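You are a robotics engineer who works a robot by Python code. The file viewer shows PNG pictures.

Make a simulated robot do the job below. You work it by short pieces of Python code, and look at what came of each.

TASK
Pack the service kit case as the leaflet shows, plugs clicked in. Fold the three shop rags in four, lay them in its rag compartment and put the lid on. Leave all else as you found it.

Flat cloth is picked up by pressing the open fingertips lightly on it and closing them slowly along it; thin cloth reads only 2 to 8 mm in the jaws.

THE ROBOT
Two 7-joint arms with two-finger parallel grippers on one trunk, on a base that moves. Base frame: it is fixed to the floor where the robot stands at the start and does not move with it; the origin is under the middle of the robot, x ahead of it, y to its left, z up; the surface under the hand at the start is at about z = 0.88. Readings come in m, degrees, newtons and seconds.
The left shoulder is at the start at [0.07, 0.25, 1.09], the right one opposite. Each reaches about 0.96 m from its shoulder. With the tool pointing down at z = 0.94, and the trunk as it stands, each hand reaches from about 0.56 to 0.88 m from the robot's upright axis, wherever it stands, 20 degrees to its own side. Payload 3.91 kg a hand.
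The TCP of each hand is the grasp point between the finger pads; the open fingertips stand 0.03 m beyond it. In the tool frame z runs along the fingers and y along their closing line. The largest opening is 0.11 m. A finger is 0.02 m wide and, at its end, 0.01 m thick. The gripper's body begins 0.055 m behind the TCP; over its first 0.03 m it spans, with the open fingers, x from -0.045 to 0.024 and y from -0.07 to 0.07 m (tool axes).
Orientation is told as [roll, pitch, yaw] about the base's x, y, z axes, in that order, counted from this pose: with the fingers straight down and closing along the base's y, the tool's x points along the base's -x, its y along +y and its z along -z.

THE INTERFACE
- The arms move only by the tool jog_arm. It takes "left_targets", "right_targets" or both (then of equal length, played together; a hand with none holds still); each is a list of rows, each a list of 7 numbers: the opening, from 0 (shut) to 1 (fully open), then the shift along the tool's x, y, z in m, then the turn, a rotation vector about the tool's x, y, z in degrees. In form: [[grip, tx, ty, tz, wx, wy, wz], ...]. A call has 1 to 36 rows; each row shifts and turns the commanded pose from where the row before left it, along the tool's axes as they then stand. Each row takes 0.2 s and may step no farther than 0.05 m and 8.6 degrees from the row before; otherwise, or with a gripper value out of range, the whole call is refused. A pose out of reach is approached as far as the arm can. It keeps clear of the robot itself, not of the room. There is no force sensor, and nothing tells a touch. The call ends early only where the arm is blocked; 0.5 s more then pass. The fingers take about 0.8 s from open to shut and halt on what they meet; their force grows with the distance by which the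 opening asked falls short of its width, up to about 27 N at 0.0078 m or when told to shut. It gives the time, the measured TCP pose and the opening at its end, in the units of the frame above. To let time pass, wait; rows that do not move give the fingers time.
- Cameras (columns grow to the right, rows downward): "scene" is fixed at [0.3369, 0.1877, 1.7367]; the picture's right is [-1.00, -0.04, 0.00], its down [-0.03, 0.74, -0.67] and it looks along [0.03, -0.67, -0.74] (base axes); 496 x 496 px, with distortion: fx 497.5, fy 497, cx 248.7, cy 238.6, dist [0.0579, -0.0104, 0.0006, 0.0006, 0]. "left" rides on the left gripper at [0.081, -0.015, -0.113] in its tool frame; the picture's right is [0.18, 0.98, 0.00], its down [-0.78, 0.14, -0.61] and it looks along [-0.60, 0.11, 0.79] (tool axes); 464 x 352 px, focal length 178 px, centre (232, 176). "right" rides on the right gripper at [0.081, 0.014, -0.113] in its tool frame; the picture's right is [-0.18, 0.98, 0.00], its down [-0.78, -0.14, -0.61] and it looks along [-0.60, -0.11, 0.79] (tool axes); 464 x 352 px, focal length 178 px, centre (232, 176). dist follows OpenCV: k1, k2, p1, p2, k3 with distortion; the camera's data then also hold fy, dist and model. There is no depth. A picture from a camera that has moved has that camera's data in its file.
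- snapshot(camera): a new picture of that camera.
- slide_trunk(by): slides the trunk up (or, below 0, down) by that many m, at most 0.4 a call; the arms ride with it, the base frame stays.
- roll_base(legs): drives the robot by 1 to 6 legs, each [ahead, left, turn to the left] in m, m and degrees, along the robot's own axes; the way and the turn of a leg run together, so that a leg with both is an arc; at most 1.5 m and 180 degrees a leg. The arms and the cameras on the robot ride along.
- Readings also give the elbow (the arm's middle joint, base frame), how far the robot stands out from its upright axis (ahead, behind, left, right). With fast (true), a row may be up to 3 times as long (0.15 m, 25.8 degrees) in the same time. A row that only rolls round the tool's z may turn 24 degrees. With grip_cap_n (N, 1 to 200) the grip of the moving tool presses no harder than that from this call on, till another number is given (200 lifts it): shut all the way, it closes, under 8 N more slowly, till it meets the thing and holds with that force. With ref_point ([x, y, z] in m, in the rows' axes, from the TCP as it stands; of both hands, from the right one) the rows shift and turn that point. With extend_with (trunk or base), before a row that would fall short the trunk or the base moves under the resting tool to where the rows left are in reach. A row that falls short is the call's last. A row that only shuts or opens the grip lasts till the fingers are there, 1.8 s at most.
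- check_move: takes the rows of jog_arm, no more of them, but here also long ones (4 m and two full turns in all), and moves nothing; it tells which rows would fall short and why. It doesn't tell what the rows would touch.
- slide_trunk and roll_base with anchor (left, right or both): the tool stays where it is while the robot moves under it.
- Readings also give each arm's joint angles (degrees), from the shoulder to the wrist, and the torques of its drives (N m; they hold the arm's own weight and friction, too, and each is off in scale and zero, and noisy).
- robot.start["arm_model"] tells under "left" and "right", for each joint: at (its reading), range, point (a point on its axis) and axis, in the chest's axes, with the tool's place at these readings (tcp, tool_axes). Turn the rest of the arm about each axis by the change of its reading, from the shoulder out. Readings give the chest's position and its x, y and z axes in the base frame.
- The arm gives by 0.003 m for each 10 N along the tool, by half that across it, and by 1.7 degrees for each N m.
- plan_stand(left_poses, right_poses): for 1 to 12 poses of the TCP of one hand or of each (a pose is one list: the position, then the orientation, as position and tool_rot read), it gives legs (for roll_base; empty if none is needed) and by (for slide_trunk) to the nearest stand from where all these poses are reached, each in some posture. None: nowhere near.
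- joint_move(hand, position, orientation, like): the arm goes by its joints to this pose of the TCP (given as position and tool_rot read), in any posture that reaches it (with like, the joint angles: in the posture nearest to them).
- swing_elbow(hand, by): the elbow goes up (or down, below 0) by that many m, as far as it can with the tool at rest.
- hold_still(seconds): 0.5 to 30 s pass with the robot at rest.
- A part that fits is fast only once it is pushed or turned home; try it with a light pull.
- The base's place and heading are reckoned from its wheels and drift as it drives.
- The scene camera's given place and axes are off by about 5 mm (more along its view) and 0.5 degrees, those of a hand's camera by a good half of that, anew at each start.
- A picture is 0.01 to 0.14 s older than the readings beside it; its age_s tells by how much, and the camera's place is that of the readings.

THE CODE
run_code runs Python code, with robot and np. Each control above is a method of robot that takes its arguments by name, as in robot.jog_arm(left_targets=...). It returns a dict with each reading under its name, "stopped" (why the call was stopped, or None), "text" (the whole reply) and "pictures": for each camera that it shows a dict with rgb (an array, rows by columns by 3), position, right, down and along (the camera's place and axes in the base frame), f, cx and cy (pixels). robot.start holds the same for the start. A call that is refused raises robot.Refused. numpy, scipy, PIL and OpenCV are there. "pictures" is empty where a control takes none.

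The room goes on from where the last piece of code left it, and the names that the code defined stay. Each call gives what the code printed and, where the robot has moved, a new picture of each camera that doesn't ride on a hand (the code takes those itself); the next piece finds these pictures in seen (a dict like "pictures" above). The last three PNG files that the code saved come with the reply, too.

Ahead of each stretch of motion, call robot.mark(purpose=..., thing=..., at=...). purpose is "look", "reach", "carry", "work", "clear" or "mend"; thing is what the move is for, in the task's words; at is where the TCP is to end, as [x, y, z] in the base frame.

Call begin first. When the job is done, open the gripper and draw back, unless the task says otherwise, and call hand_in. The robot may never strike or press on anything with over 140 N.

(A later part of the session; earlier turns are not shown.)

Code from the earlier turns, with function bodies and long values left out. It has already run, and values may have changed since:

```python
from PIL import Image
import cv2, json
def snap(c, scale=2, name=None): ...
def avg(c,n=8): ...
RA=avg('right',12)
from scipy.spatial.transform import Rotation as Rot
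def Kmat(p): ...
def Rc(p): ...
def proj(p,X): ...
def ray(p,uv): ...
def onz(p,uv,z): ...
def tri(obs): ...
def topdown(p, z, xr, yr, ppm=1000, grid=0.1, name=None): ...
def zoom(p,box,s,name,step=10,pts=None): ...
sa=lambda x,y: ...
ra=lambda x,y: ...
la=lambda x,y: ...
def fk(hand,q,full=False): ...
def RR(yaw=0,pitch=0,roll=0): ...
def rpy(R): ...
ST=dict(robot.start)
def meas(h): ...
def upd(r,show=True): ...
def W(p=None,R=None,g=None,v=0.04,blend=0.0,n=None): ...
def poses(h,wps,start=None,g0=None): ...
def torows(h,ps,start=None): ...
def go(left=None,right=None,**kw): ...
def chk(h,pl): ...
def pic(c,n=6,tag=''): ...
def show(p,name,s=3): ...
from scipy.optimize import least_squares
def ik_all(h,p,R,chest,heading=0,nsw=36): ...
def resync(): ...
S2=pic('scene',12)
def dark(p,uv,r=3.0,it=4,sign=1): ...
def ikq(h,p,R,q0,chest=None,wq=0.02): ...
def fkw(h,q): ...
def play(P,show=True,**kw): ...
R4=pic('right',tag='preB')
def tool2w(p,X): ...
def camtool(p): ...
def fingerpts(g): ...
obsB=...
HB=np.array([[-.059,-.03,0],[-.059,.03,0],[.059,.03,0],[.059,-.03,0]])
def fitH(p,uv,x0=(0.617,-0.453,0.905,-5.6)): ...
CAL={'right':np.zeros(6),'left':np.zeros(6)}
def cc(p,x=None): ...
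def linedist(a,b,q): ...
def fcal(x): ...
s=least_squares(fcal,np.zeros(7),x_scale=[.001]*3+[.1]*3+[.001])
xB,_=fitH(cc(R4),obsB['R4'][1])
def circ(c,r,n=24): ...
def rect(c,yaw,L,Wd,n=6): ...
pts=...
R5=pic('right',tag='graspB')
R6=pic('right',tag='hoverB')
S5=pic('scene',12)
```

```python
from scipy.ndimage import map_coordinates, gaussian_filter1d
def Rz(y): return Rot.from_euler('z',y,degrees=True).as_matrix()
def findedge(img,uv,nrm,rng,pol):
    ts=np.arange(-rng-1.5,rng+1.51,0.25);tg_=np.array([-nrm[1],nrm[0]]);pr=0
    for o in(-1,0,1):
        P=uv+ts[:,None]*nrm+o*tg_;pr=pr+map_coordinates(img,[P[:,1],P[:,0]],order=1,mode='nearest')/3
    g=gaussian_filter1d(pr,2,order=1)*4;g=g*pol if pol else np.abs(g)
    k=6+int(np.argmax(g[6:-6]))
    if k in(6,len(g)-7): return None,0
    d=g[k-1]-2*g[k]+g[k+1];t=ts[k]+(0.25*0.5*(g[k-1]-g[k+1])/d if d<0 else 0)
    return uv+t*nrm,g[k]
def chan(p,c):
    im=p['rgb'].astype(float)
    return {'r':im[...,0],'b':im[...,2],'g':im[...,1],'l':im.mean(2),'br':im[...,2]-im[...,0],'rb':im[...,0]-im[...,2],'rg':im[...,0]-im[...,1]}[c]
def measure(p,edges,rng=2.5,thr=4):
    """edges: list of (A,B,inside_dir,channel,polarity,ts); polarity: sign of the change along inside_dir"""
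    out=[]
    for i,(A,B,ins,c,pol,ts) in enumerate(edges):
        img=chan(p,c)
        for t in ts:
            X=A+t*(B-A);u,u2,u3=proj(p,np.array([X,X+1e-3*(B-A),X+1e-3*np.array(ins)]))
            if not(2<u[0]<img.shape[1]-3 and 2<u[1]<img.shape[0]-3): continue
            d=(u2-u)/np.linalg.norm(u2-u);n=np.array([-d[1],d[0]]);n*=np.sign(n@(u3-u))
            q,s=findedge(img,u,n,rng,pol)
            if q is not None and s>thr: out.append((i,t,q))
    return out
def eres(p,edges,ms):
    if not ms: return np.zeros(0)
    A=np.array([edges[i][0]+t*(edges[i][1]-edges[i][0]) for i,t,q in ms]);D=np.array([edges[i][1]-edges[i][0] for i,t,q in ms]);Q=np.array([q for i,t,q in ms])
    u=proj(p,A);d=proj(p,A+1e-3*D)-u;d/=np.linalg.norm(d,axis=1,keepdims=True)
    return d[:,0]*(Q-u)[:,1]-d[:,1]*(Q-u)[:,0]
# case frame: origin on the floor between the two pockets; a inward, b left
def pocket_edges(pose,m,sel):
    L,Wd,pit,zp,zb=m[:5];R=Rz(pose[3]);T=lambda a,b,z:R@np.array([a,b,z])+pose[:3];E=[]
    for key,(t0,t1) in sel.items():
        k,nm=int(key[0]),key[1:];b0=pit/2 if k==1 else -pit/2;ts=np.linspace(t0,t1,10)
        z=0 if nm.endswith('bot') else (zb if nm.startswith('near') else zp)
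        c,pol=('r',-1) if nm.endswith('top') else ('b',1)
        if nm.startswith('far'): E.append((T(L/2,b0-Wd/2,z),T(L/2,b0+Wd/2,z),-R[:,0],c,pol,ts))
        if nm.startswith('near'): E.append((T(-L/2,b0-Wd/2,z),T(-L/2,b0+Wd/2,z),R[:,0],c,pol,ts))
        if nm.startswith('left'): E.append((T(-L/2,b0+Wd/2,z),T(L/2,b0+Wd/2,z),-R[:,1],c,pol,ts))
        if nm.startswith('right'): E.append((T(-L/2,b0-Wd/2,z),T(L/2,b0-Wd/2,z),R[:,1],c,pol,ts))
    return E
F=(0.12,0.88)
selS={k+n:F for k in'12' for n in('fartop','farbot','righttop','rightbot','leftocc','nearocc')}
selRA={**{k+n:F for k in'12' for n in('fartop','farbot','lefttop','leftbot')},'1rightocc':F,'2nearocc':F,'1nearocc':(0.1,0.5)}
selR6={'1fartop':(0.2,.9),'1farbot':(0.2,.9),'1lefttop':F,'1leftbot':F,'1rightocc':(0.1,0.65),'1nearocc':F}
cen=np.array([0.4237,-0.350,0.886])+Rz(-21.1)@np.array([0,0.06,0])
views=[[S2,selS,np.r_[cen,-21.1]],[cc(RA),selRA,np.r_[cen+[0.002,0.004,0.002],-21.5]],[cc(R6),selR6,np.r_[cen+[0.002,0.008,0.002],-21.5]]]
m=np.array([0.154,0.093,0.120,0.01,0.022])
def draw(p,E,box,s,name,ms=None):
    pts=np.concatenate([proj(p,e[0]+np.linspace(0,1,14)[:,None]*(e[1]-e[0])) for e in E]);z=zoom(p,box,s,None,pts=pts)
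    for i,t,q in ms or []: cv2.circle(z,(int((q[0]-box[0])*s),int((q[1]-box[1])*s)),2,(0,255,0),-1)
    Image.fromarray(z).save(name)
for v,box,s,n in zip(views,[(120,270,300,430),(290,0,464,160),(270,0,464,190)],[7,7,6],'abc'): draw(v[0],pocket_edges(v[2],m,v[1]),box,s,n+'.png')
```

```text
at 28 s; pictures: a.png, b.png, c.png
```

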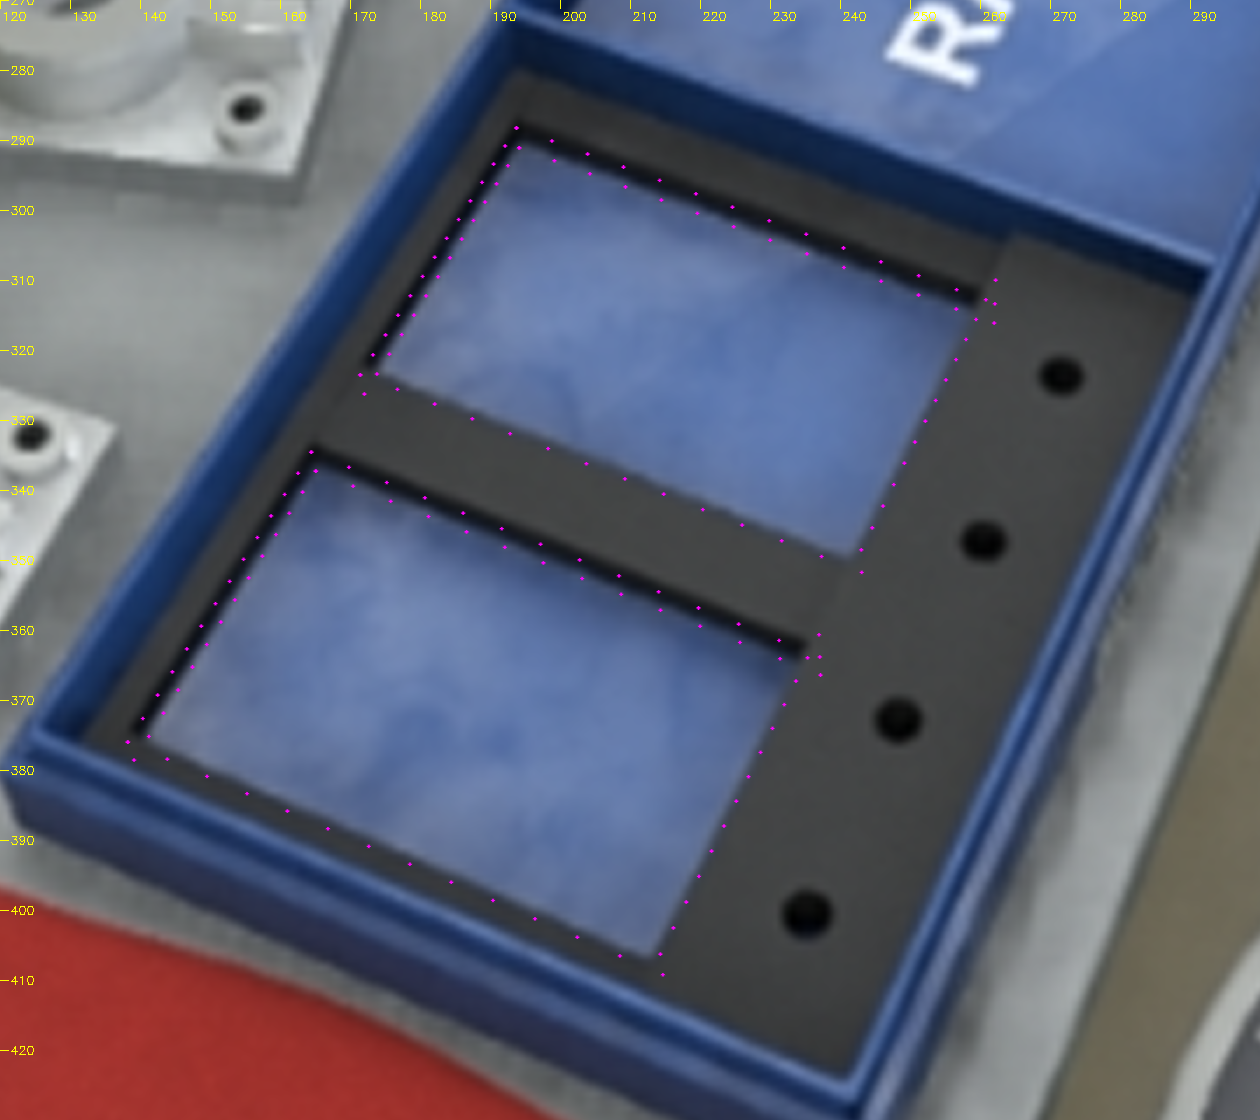

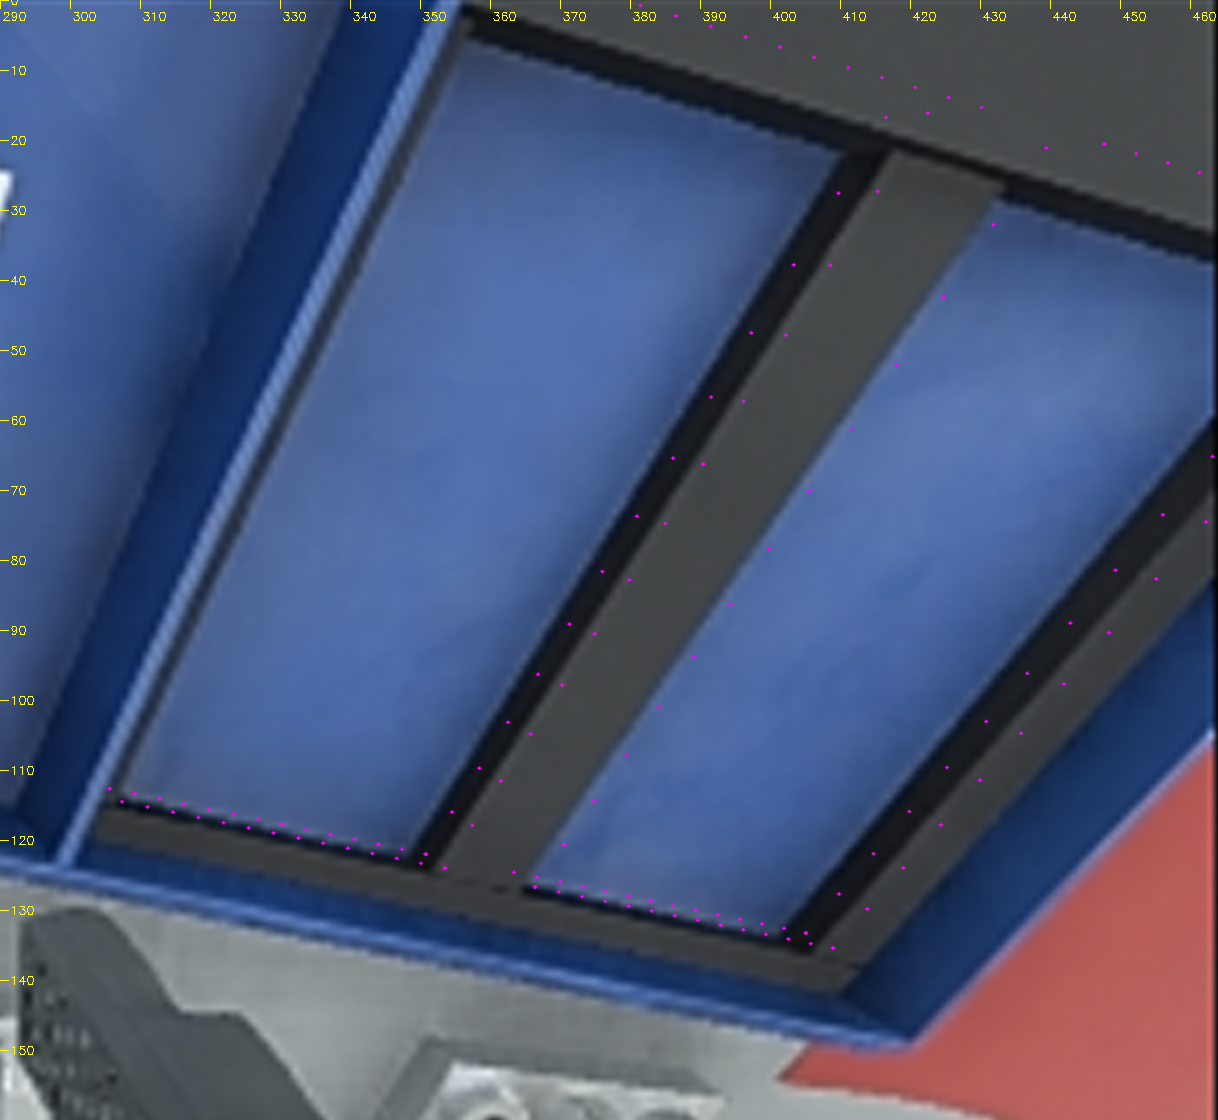

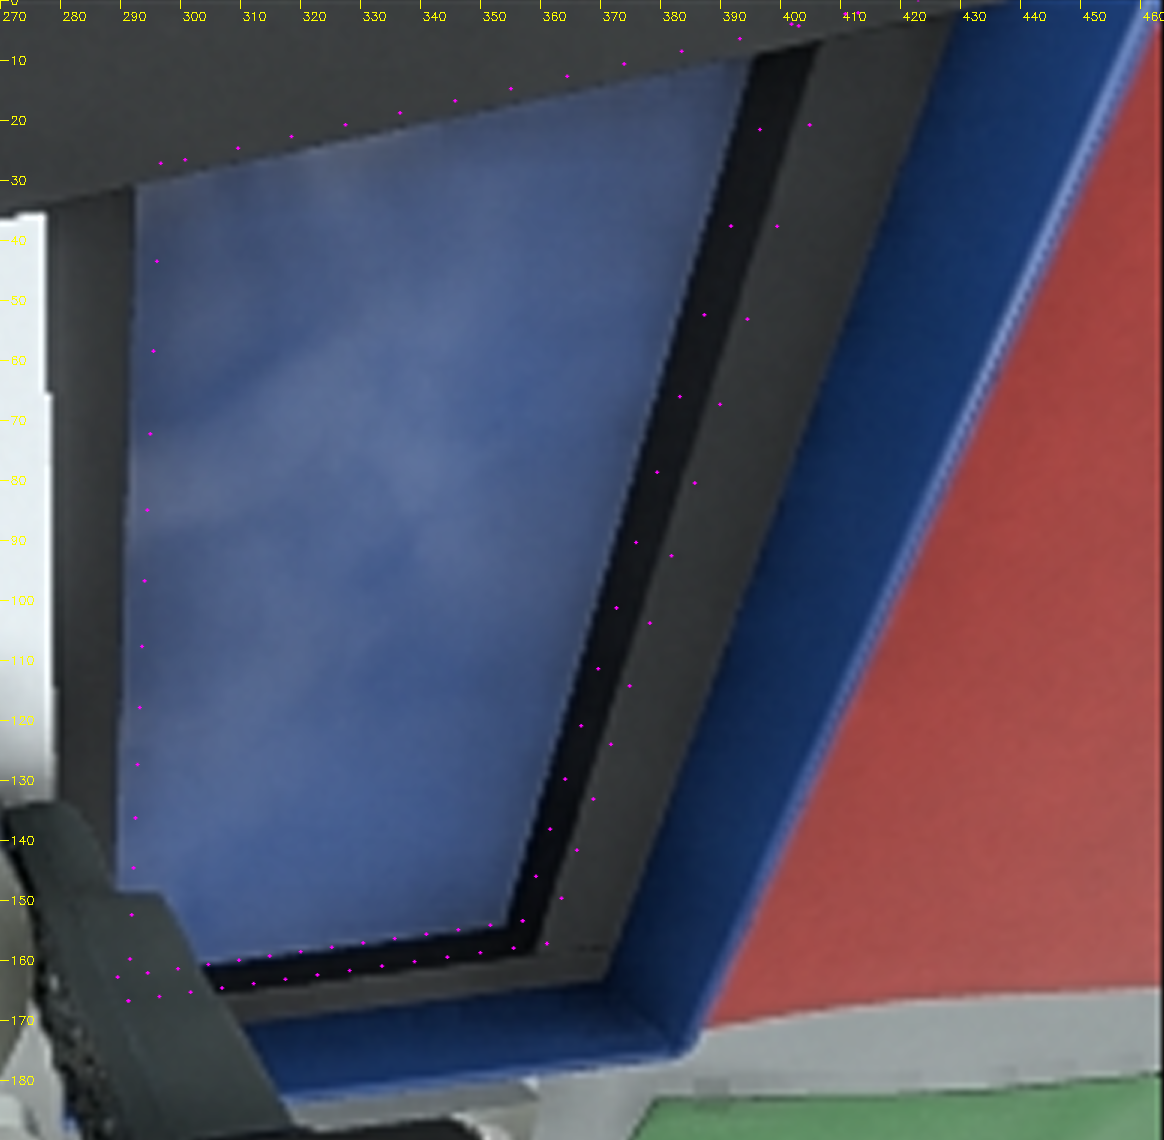

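```python
selRA.pop('2nearocc');selRA.pop('1nearocc');selRA.update({'2neartop':(0.15,0.85),'2nearbot':(0.15,0.85),'1nearbot':(0.1,0.35),'1neartop':(0.1,0.35)})
views[1][2][:3]+=[0.002,-0.005,-0.002];views[2][2][:3]+=[0.001,-0.004,0];m=np.array([0.153,0.093,0.120,0.012,0.018])
views[0][2][:3]+=[0.001,-0.002,-0.001]
for it,rng in enumerate((5,3,2,1.5)):
    MS=[measure(v[0],pocket_edges(v[2],m,v[1]),rng) for v in views]
    def f(x):
        r=[eres(v[0],pocket_edges(x[5+4*i:9+4*i],x[:5],v[1]),MS[i]) for i,v in enumerate(views)]
        return np.r_[np.concatenate(r),[(x[7+4*i]-0.8865)/0.0004 for i in range(3)]]
    s=least_squares(f,np.r_[m,np.concatenate([v[2] for v in views])],loss='soft_l1',f_scale=0.3,x_scale=[.001]*5+[.001,.001,.001,.1]*3)
    m=s.x[:5]
    for i,v in enumerate(views): v[2]=s.x[5+4*i:9+4*i]
    print(m,[v[2] for v in views],np.median(np.abs(s.fun)))
for v,box,sc,n,ms in zip(views[1:],[(290,0,464,160),(270,0,464,190)],[7,6],'ab',MS[1:]): draw(v[0],pocket_edges(v[2],m,v[1]),box,sc,n+'.png',ms)
def housing_edges(pose,L=0.15,Wd=0.09,side=(0.03,0.42)):
    R=Rz(pose[3]) if len(pose)==4 else Rz(pose[3])@Rot.from_euler('xy',pose[4:6],degrees=True).as_matrix();T=lambda a,b,z=-0.008:R@np.array([a,b,z])+pose[:3]
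    return [(T(-L/2,-Wd/2),T(-L/2,Wd/2),R[:,0],'l',1,np.linspace(.05,.95,16)),(T(-L/2,-Wd/2),T(L/2,-Wd/2),R[:,1],'l',1,np.linspace(*side,12)),(T(-L/2,Wd/2),T(L/2,Wd/2),-R[:,1],'l',1,np.linspace(*side,12))]
def fit_held(p,x0):
    c=cc(p);x=np.array(x0,float)
    for rng in(4,2):
        ms=measure(c,housing_edges(x),rng)
        uv=[dark(p,q,11,sign=1) for q in proj(c,HB[:2]@Rz(x[3]).T+x[:3])]
        s=least_squares(lambda x:np.r_[eres(c,housing_edges(x),ms),3*(proj(c,HB[:2]@Rz(x[3]).T+x[:3])-uv).ravel()],x,loss='soft_l1',f_scale=0.5,x_scale=[.001,.001,.001,.1]);x=s.x
    print('held',x,'res',np.median(np.abs(s.fun)),s.fun[-4:]/3)
    return x
h5=fit_held(R5,(0.6145,-0.4452,0.907,-5.8))
t6=R6['tool'][0];h6=fit_held(R6,(t6[0],t6[1],t6[2]-0.0267,-21.2))
for i in(1,-1):print('pocket',views[2][2][:3]+Rz(views[2][2][3])@np.array([0,i*m[2]/2,0]),'scene',views[0][2][:3]+Rz(views[0][2][3])@np.array([0,i*m[2]/2,0]))
uv=[dark(S5,np.array(q)/6+(110,220),3.5) for q in[(840,462),(761,616),(414,486)]]
sx=least_squares(lambda x:(proj(S5,HB[:3]@Rz(x[3]).T+x[:3])-uv).ravel(),(0.424,-0.349,0.965,-21));print('scene held',sx.x,sx.fun)
```

```text
[0.1529 0.0934 0.1198 0.0125 0.0208] [array([  0.4459,  -0.2955,   0.8865, -21.1126]), array([  0.4514,  -0.2916,   0.8817, -21.9099]), array([  0.4472,  -0.2899,   0.8873, -21.5995])] 0.08051854855821755
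[0.1529 0.0934 0.1198 0.0125 0.0208] [array([  0.4459,  -0.2955,   0.8865, -21.1076]), array([  0.4514,  -0.2916,   0.8817, -21.9089]), array([  0.4472,  -0.2898,   0.8872, -21.6085])] 0.08436373259826166
[0.1529 0.0934 0.1198 0.0125 0.0209] [array([  0.4459,  -0.2955,   0.8865, -21.1074]), array([  0.4515,  -0.2916,   0.8816, -21.9136]), array([  0.4472,  -0.2898,   0.8872, -21.6083])] 0.08225019098397747
[0.1529 0.0934 0.1198 0.0125 0.021 ] [array([  0.4459,  -0.2955,   0.8865, -21.1072]), array([  0.4515,  -0.2916,   0.8816, -21.9167]), array([  0.4472,  -0.2898,   0.8872, -21.6088])] 0.08414032231918395
held [ 0.6137 -0.4448  0.9062 -5.6856] res 0.1324926167350714 [ 0.2933 -0.1551  0.1132 -0.0737]
held [  0.4246  -0.3412   0.965  -21.1064] res 0.15119136092424523 [-0.2507 -0.2184  0.1486  0.1226]
pocket [ 0.4693 -0.2342  0.8872] scene [ 0.4675 -0.2396  0.8865]
pocket [ 0.4252 -0.3455  0.8872] scene [ 0.4244 -0.3513  0.8865]
scene held [  0.4246  -0.3456   0.9682 -20.7893] [ 0.0674  0.1324 -0.0114 -0.1605 -0.055   0.0347]
at 28 s; pictures: a.png, b.png
```

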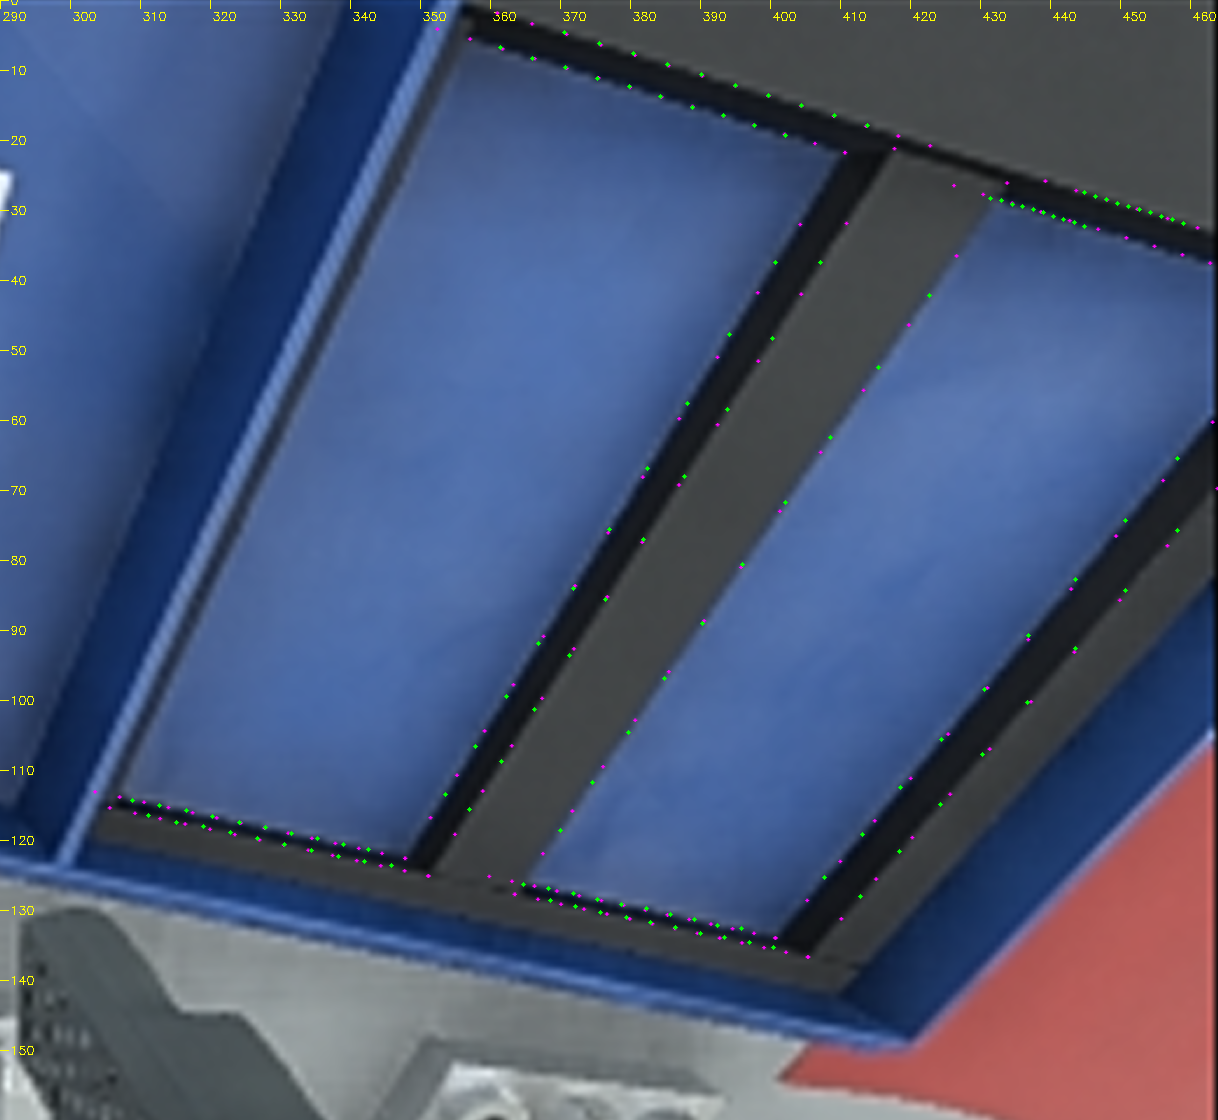

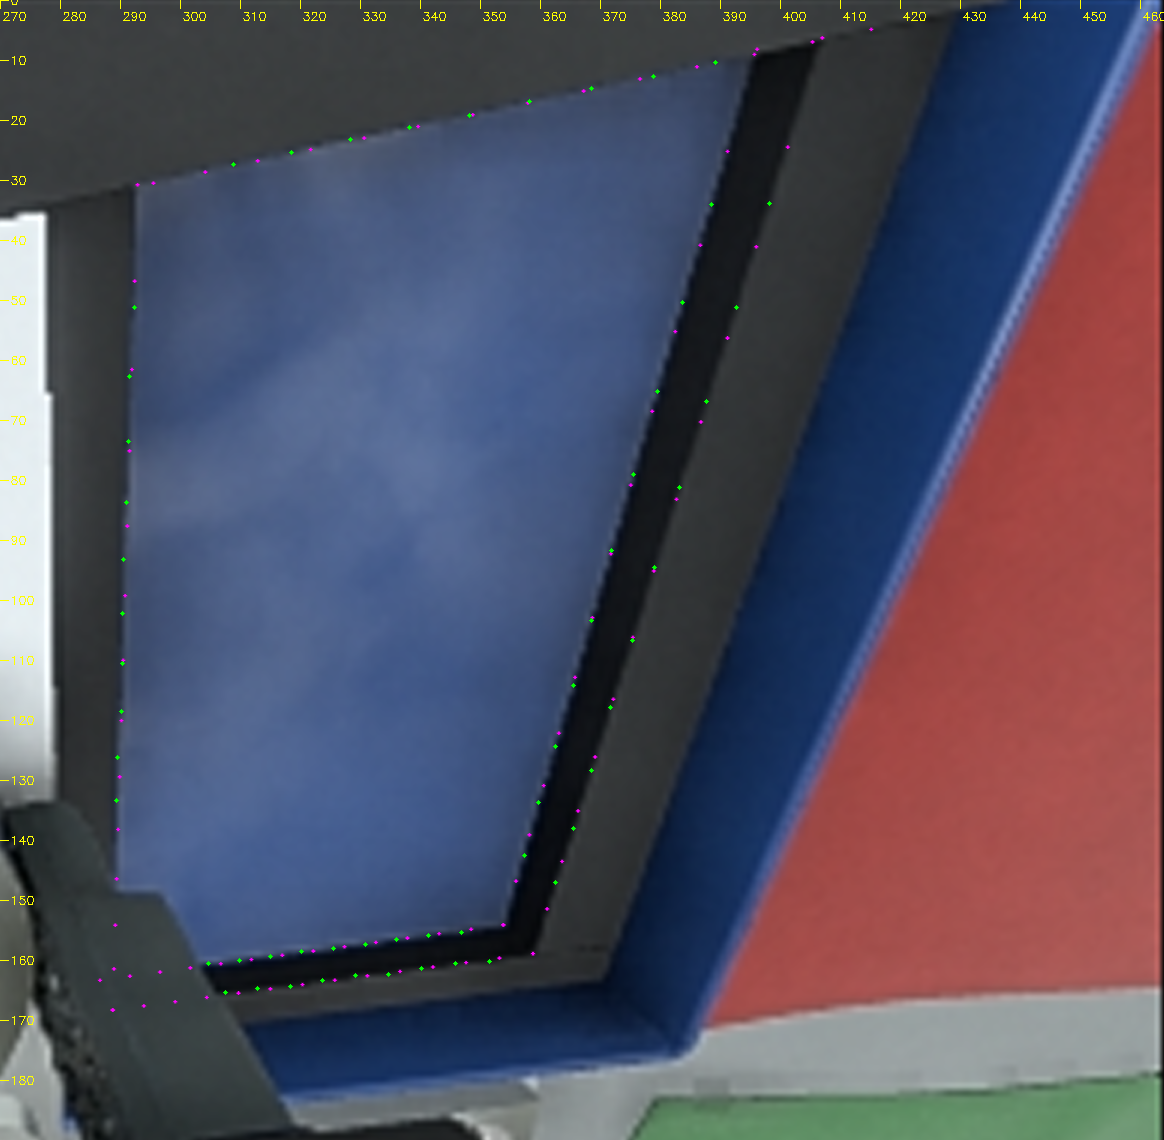

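```python
MC=m.copy();CASE_S=views[0][2].copy();CASE_R=views[2][2].copy()
def fit_case(p,pose,sel,rngs=(4,2,1.5),zsig=0.002):
    c=cc(p);x=np.array(pose,float)
    for rng in rngs:
        ms=measure(c,pocket_edges(x,MC,sel),rng)
        s=least_squares(lambda x:np.r_[eres(c,pocket_edges(x,MC,sel),ms),(x[2]-pose[2])/zsig],x,loss='soft_l1',f_scale=0.3,x_scale=[.001,.001,.001,.1]);x=s.x
    print('case',x,'n',len(ms),'res',np.median(np.abs(s.fun)));return x,ms
def pocket(x,k): return x[:3]+Rz(x[3])@np.array([0,(1 if k==1 else -1)*MC[2]/2,0])
go(right=[W((0.4264,-0.3462,0.966),RR(-21.9),v=0.015)])
R7=pic('right',tag='lowB')
selR7={'1fartop':(0.5,.9),'1farbot':(0.5,.9),'1lefttop':F,'1leftbot':F,'1rightocc':(0.1,0.5),'1nearocc':F}
x7,ms=fit_case(R7,CASE_R,selR7);t=R7['tool'][0];h7=fit_held(R7,(t[0]-0.001,t[1]+0.0006,t[2]-0.028,-21.6))
print(pocket(x7,2),pocket(x7,2)-h7[:3],x7[3]-h7[3])
draw(cc(R7),pocket_edges(x7,MC,selR7)+housing_edges(h7),(100,0,464,210),4,'a.png',ms)
```

```text
t 28.8
  right [0.4263, -0.3466, 0.9666] [-0.1, -0.1, -21.6] gap 0.0719 q [67.3, 29.6, -79.1, 120.2, 72.3, -99.2, 108.9] 
    err mm [-0.1 -0.4  0.6] [-0.13 -0.06  0.3 ] tq [34.57, -0.3, 10.49, 4.13, 0.13, -0.18, 0.06]
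  > right joints allow a turn about the tool's z of: [70.0, -280.0]
case [  0.4464  -0.29     0.8882 -21.4387] n 56 res 0.10832421970426638
held [  0.4253  -0.346    0.939  -21.6378] res 0.14365804547640088 [-0.1282 -0.1489  0.1221  0.0183]
[ 0.4245 -0.3457  0.8882] [-0.0008  0.0003 -0.0508] 0.19916774185250574
at 29 s; pictures: scene, a.png
```

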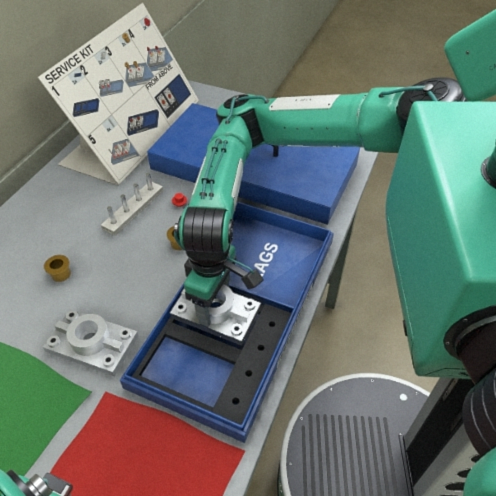

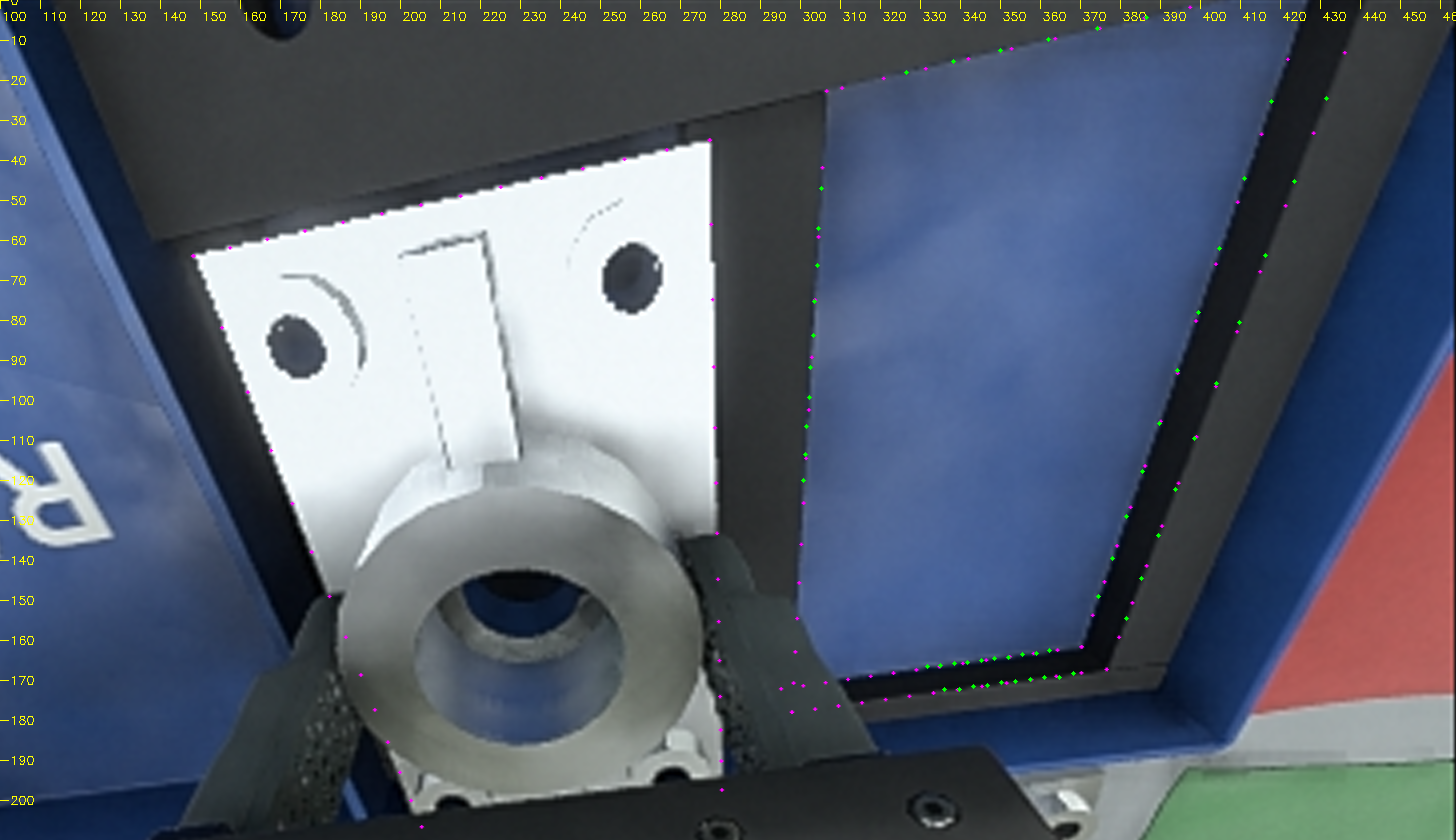

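```python
go(right=[W((0.4257,-0.3459,0.958),RR(-21.8),v=0.008),W((0.4257,-0.3459,0.9385),v=0.007)])
R8=pic('right',tag='downB');S6=pic('scene',12)
t=R8['tool'][0];h8=fit_held(R8,(t[0]-0.001,t[1]+0.0006,t[2]-0.028,-21.6));print(h8[:3]-t,h7[:3]-R7['tool'][0])
zoom(R8,(100,0,464,210),4,'a.png');zoom(S6,(110,250,320,440),6,'b.png')
```

```text
t 30.1
  right [0.4262, -0.3466, 0.9396] [0.0, 0.0, -21.6] gap 0.0719 q [65.6, 29.9, -81.3, 119.2, 69.5, -96.7, 108.0] 
    err mm [ 0.5 -0.7  1.1] [0.  0.  0.2] tq [33.55, 0.08, 10.49, 5.26, -0.11, -0.11, 0.01]
  > right joints allow a turn about the tool's z of: [70.0, -280.0]
held [  0.425   -0.3458   0.9123 -21.7489] res 0.12422629608116283 [-0.0546 -0.1098  0.0826 -0.1763]
[-0.0012  0.0008 -0.0273] [-0.001   0.0006 -0.0276]
at 30 s; pictures: scene, a.png, b.png
```

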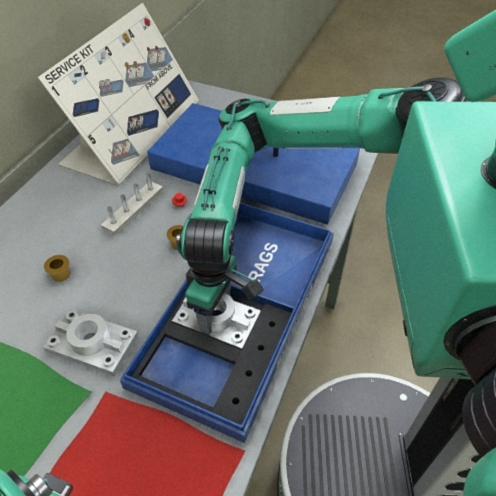

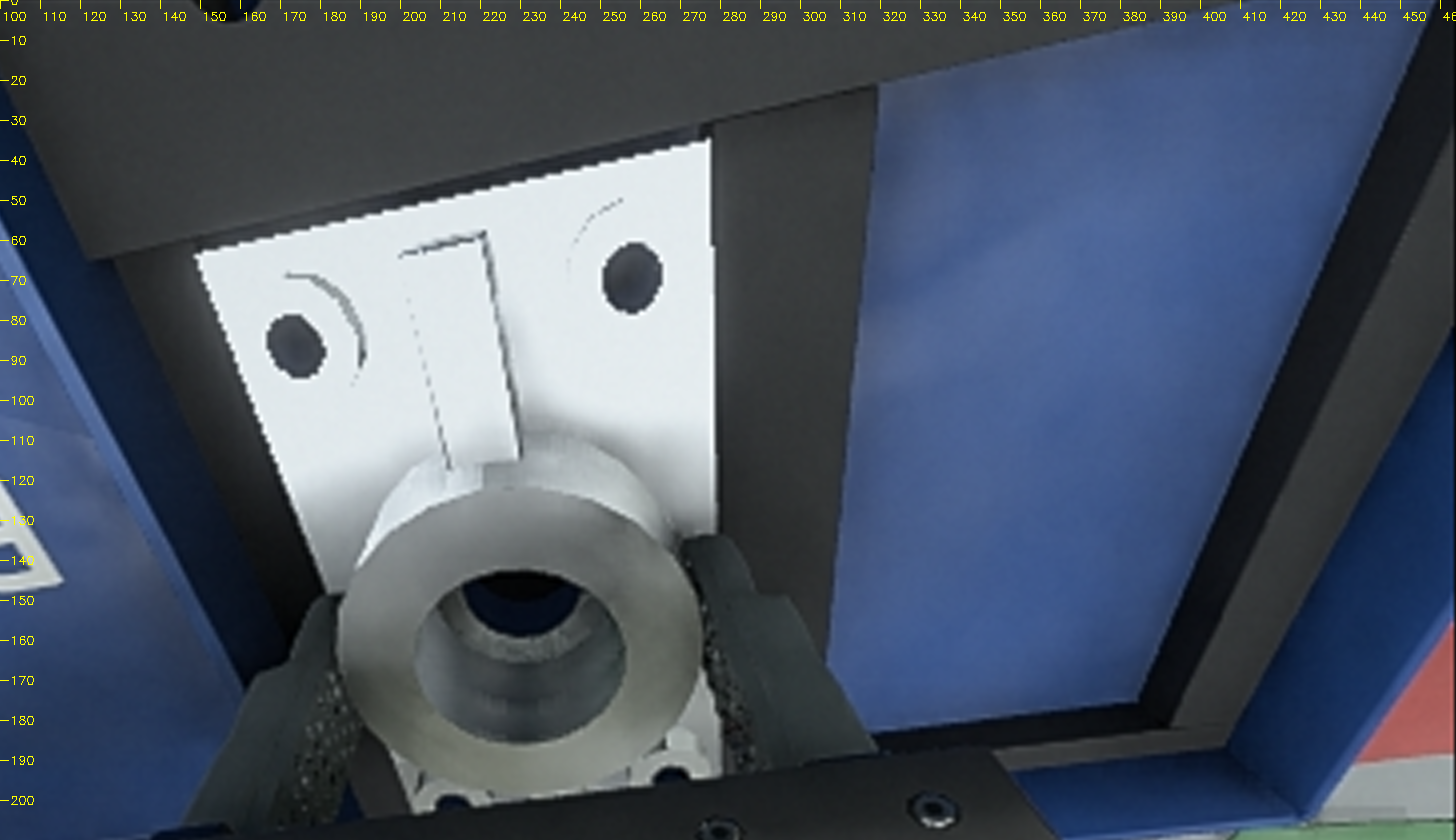

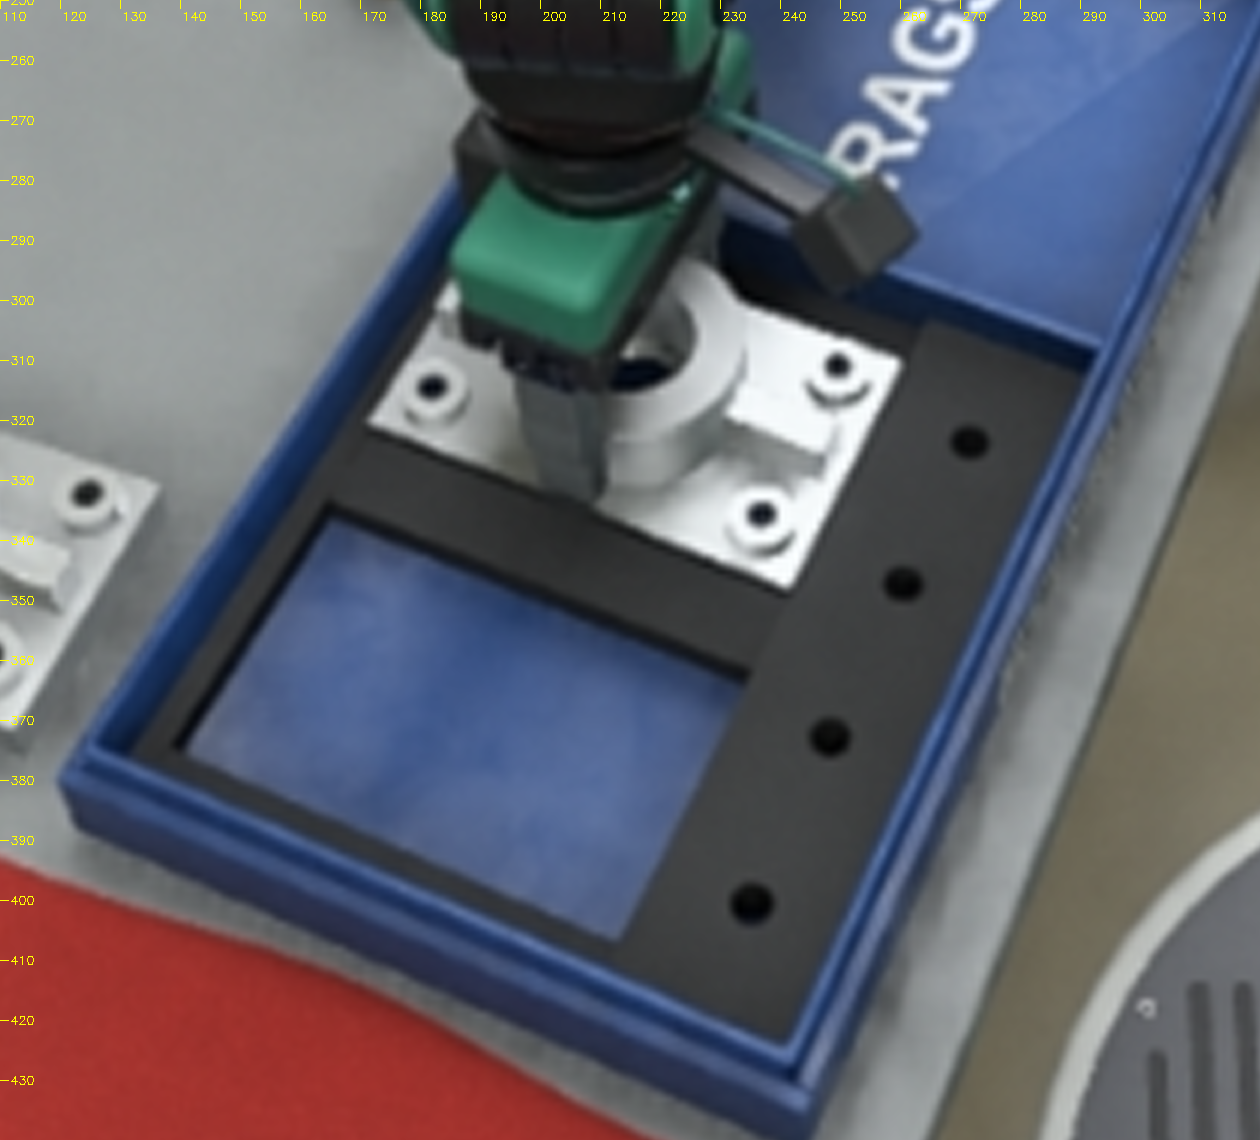

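```python
robot.mark(purpose='clear',thing='housing',at=[0.4257,-0.3459,0.99])
go(right=[W(g=0.75,n=1)],show=False)
robot.mark(purpose='reach',thing='second housing',at=[0.6635,-0.287,0.933])
go(right=[W((0.4257,-0.3459,1.005),g=0.77,v=0.03,blend=0.025),W((0.6635,-0.287,0.99),RR(-18.4),0.85,v=0.04)])
R9=pic('right',tag='preA')
c=cc(R9);x0=np.array([0.6635,-0.287,0.907,-18.3]);uv=[dark(R9,q,r) for q,r in zip(proj(c,HB@Rz(x0[3]).T+x0[:3]),(8,8,5.5,5.5))]
xA,e=fitH(c,uv,x0);print(xA,e)
zoom(R9,(100,0,400,220),4.5,'a.png',pts=np.r_[uv,proj(c,circ(xA[:3]+[0,0,0.022],0.036))])
```

```text
t 33.1
  right [0.6633, -0.2858, 0.9905] [-0.3, 0.0, -18.3] gap 0.093 q [78.3, 10.8, -79.2, 69.9, 76.0, -94.0, 75.7] 
    err mm [-0.2  1.2  0.5] [-0.28  0.09  0.1 ] tq [39.52, 0.18, 7.92, 2.31, -0.11, -0.03, 0.08]
  > right joints allow a turn about the tool's z of: [100.0, -240.0]
[  0.6638  -0.2877   0.9083 -18.2993] 0.2796097179451067
at 33 s; pictures: scene, a.png
```

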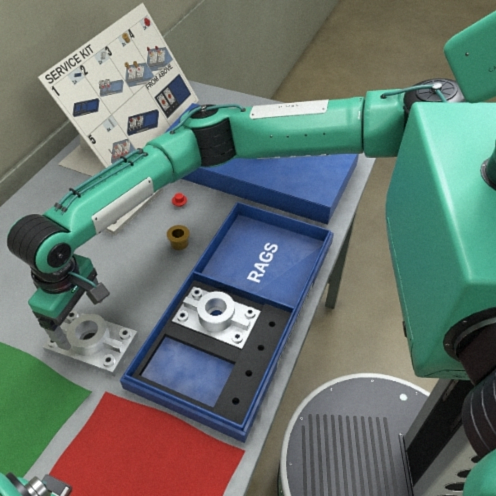

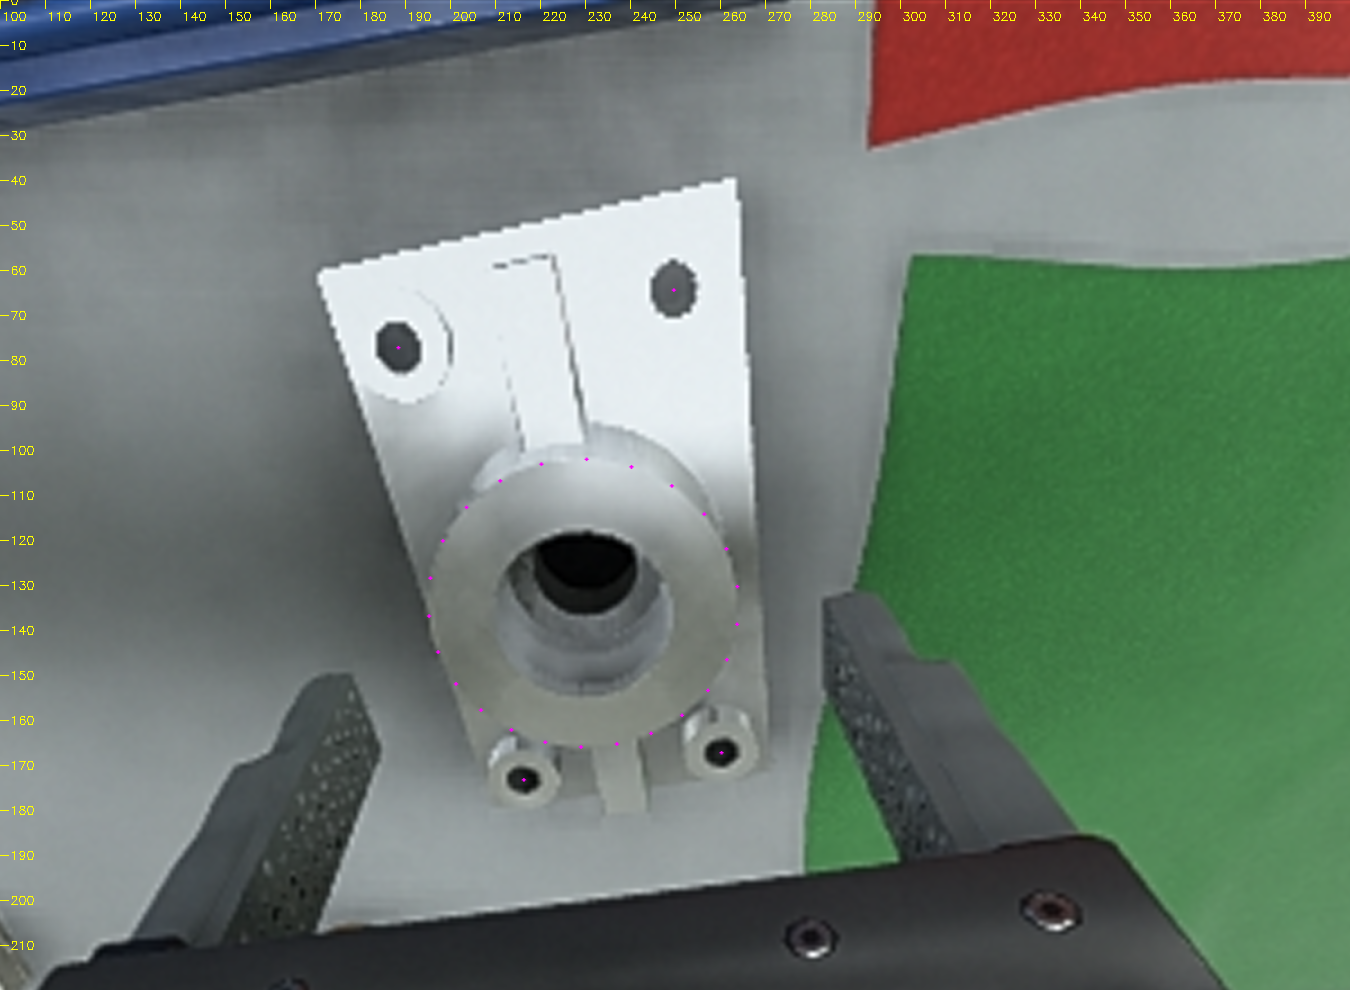

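```python
go(right=[W((0.6634,-0.2882,0.934),v=0.02),W(g=0.5,n=1)])
assert 0.066<ST['right_finger_gap']<0.075
robot.mark(purpose='carry',thing='second housing',at=[0.4698,-0.2347,0.939])
go(right=[W((0.6634,-0.2882,1.005),v=0.03,blend=0.02),W((0.4698,-0.2347,1.005),RR(-21.8),v=0.035,blend=0.02),W((0.4698,-0.2347,0.968),v=0.015)])
R10=pic('right',tag='lowA');S7=pic('scene',12)
t=R10['tool'][0];h10=fit_held(R10,(t[0]-0.001,t[1]+0.0006,t[2]-0.027,-21.6))
show(R10,'a.png');zoom(S7,(110,250,320,440),6,'b.png')
```

```text
t 34.5
  right [0.6634, -0.2879, 0.9347] [0.2, 0.1, -18.2] gap 0.0719 q [73.9, 10.6, -80.3, 68.1, 72.8, -89.7, 74.2] 
    err mm [0.  0.3 0.7] [0.22 0.03 0.2 ] tq [38.97, -2.04, 7.51, 2.96, -0.08, -0.25, 0.07]
  > right joints allow a turn about the tool's z of: [100.0, -240.0]
t 37.2
  right [0.4697, -0.2346, 0.9681] [0.0, -0.2, -21.4] gap 0.0719 q [71.9, 13.1, -82.3, 103.0, 73.1, -97.1, 109.0] 
    err mm [-0.1  0.1  0.1] [-0.07 -0.19  0.4 ] tq [36.91, -1.51, 11.0, 4.34, 0.04, -0.02, 0.01]
  > right joints allow a turn about the tool's z of: [70.0, -280.0]
held [  0.4698  -0.2344   0.9399 -21.4007] res 0.12648511879602092 [ 0.0011 -0.02    0.2443  0.0429]
at 37 s; pictures: scene, a.png, b.png
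```

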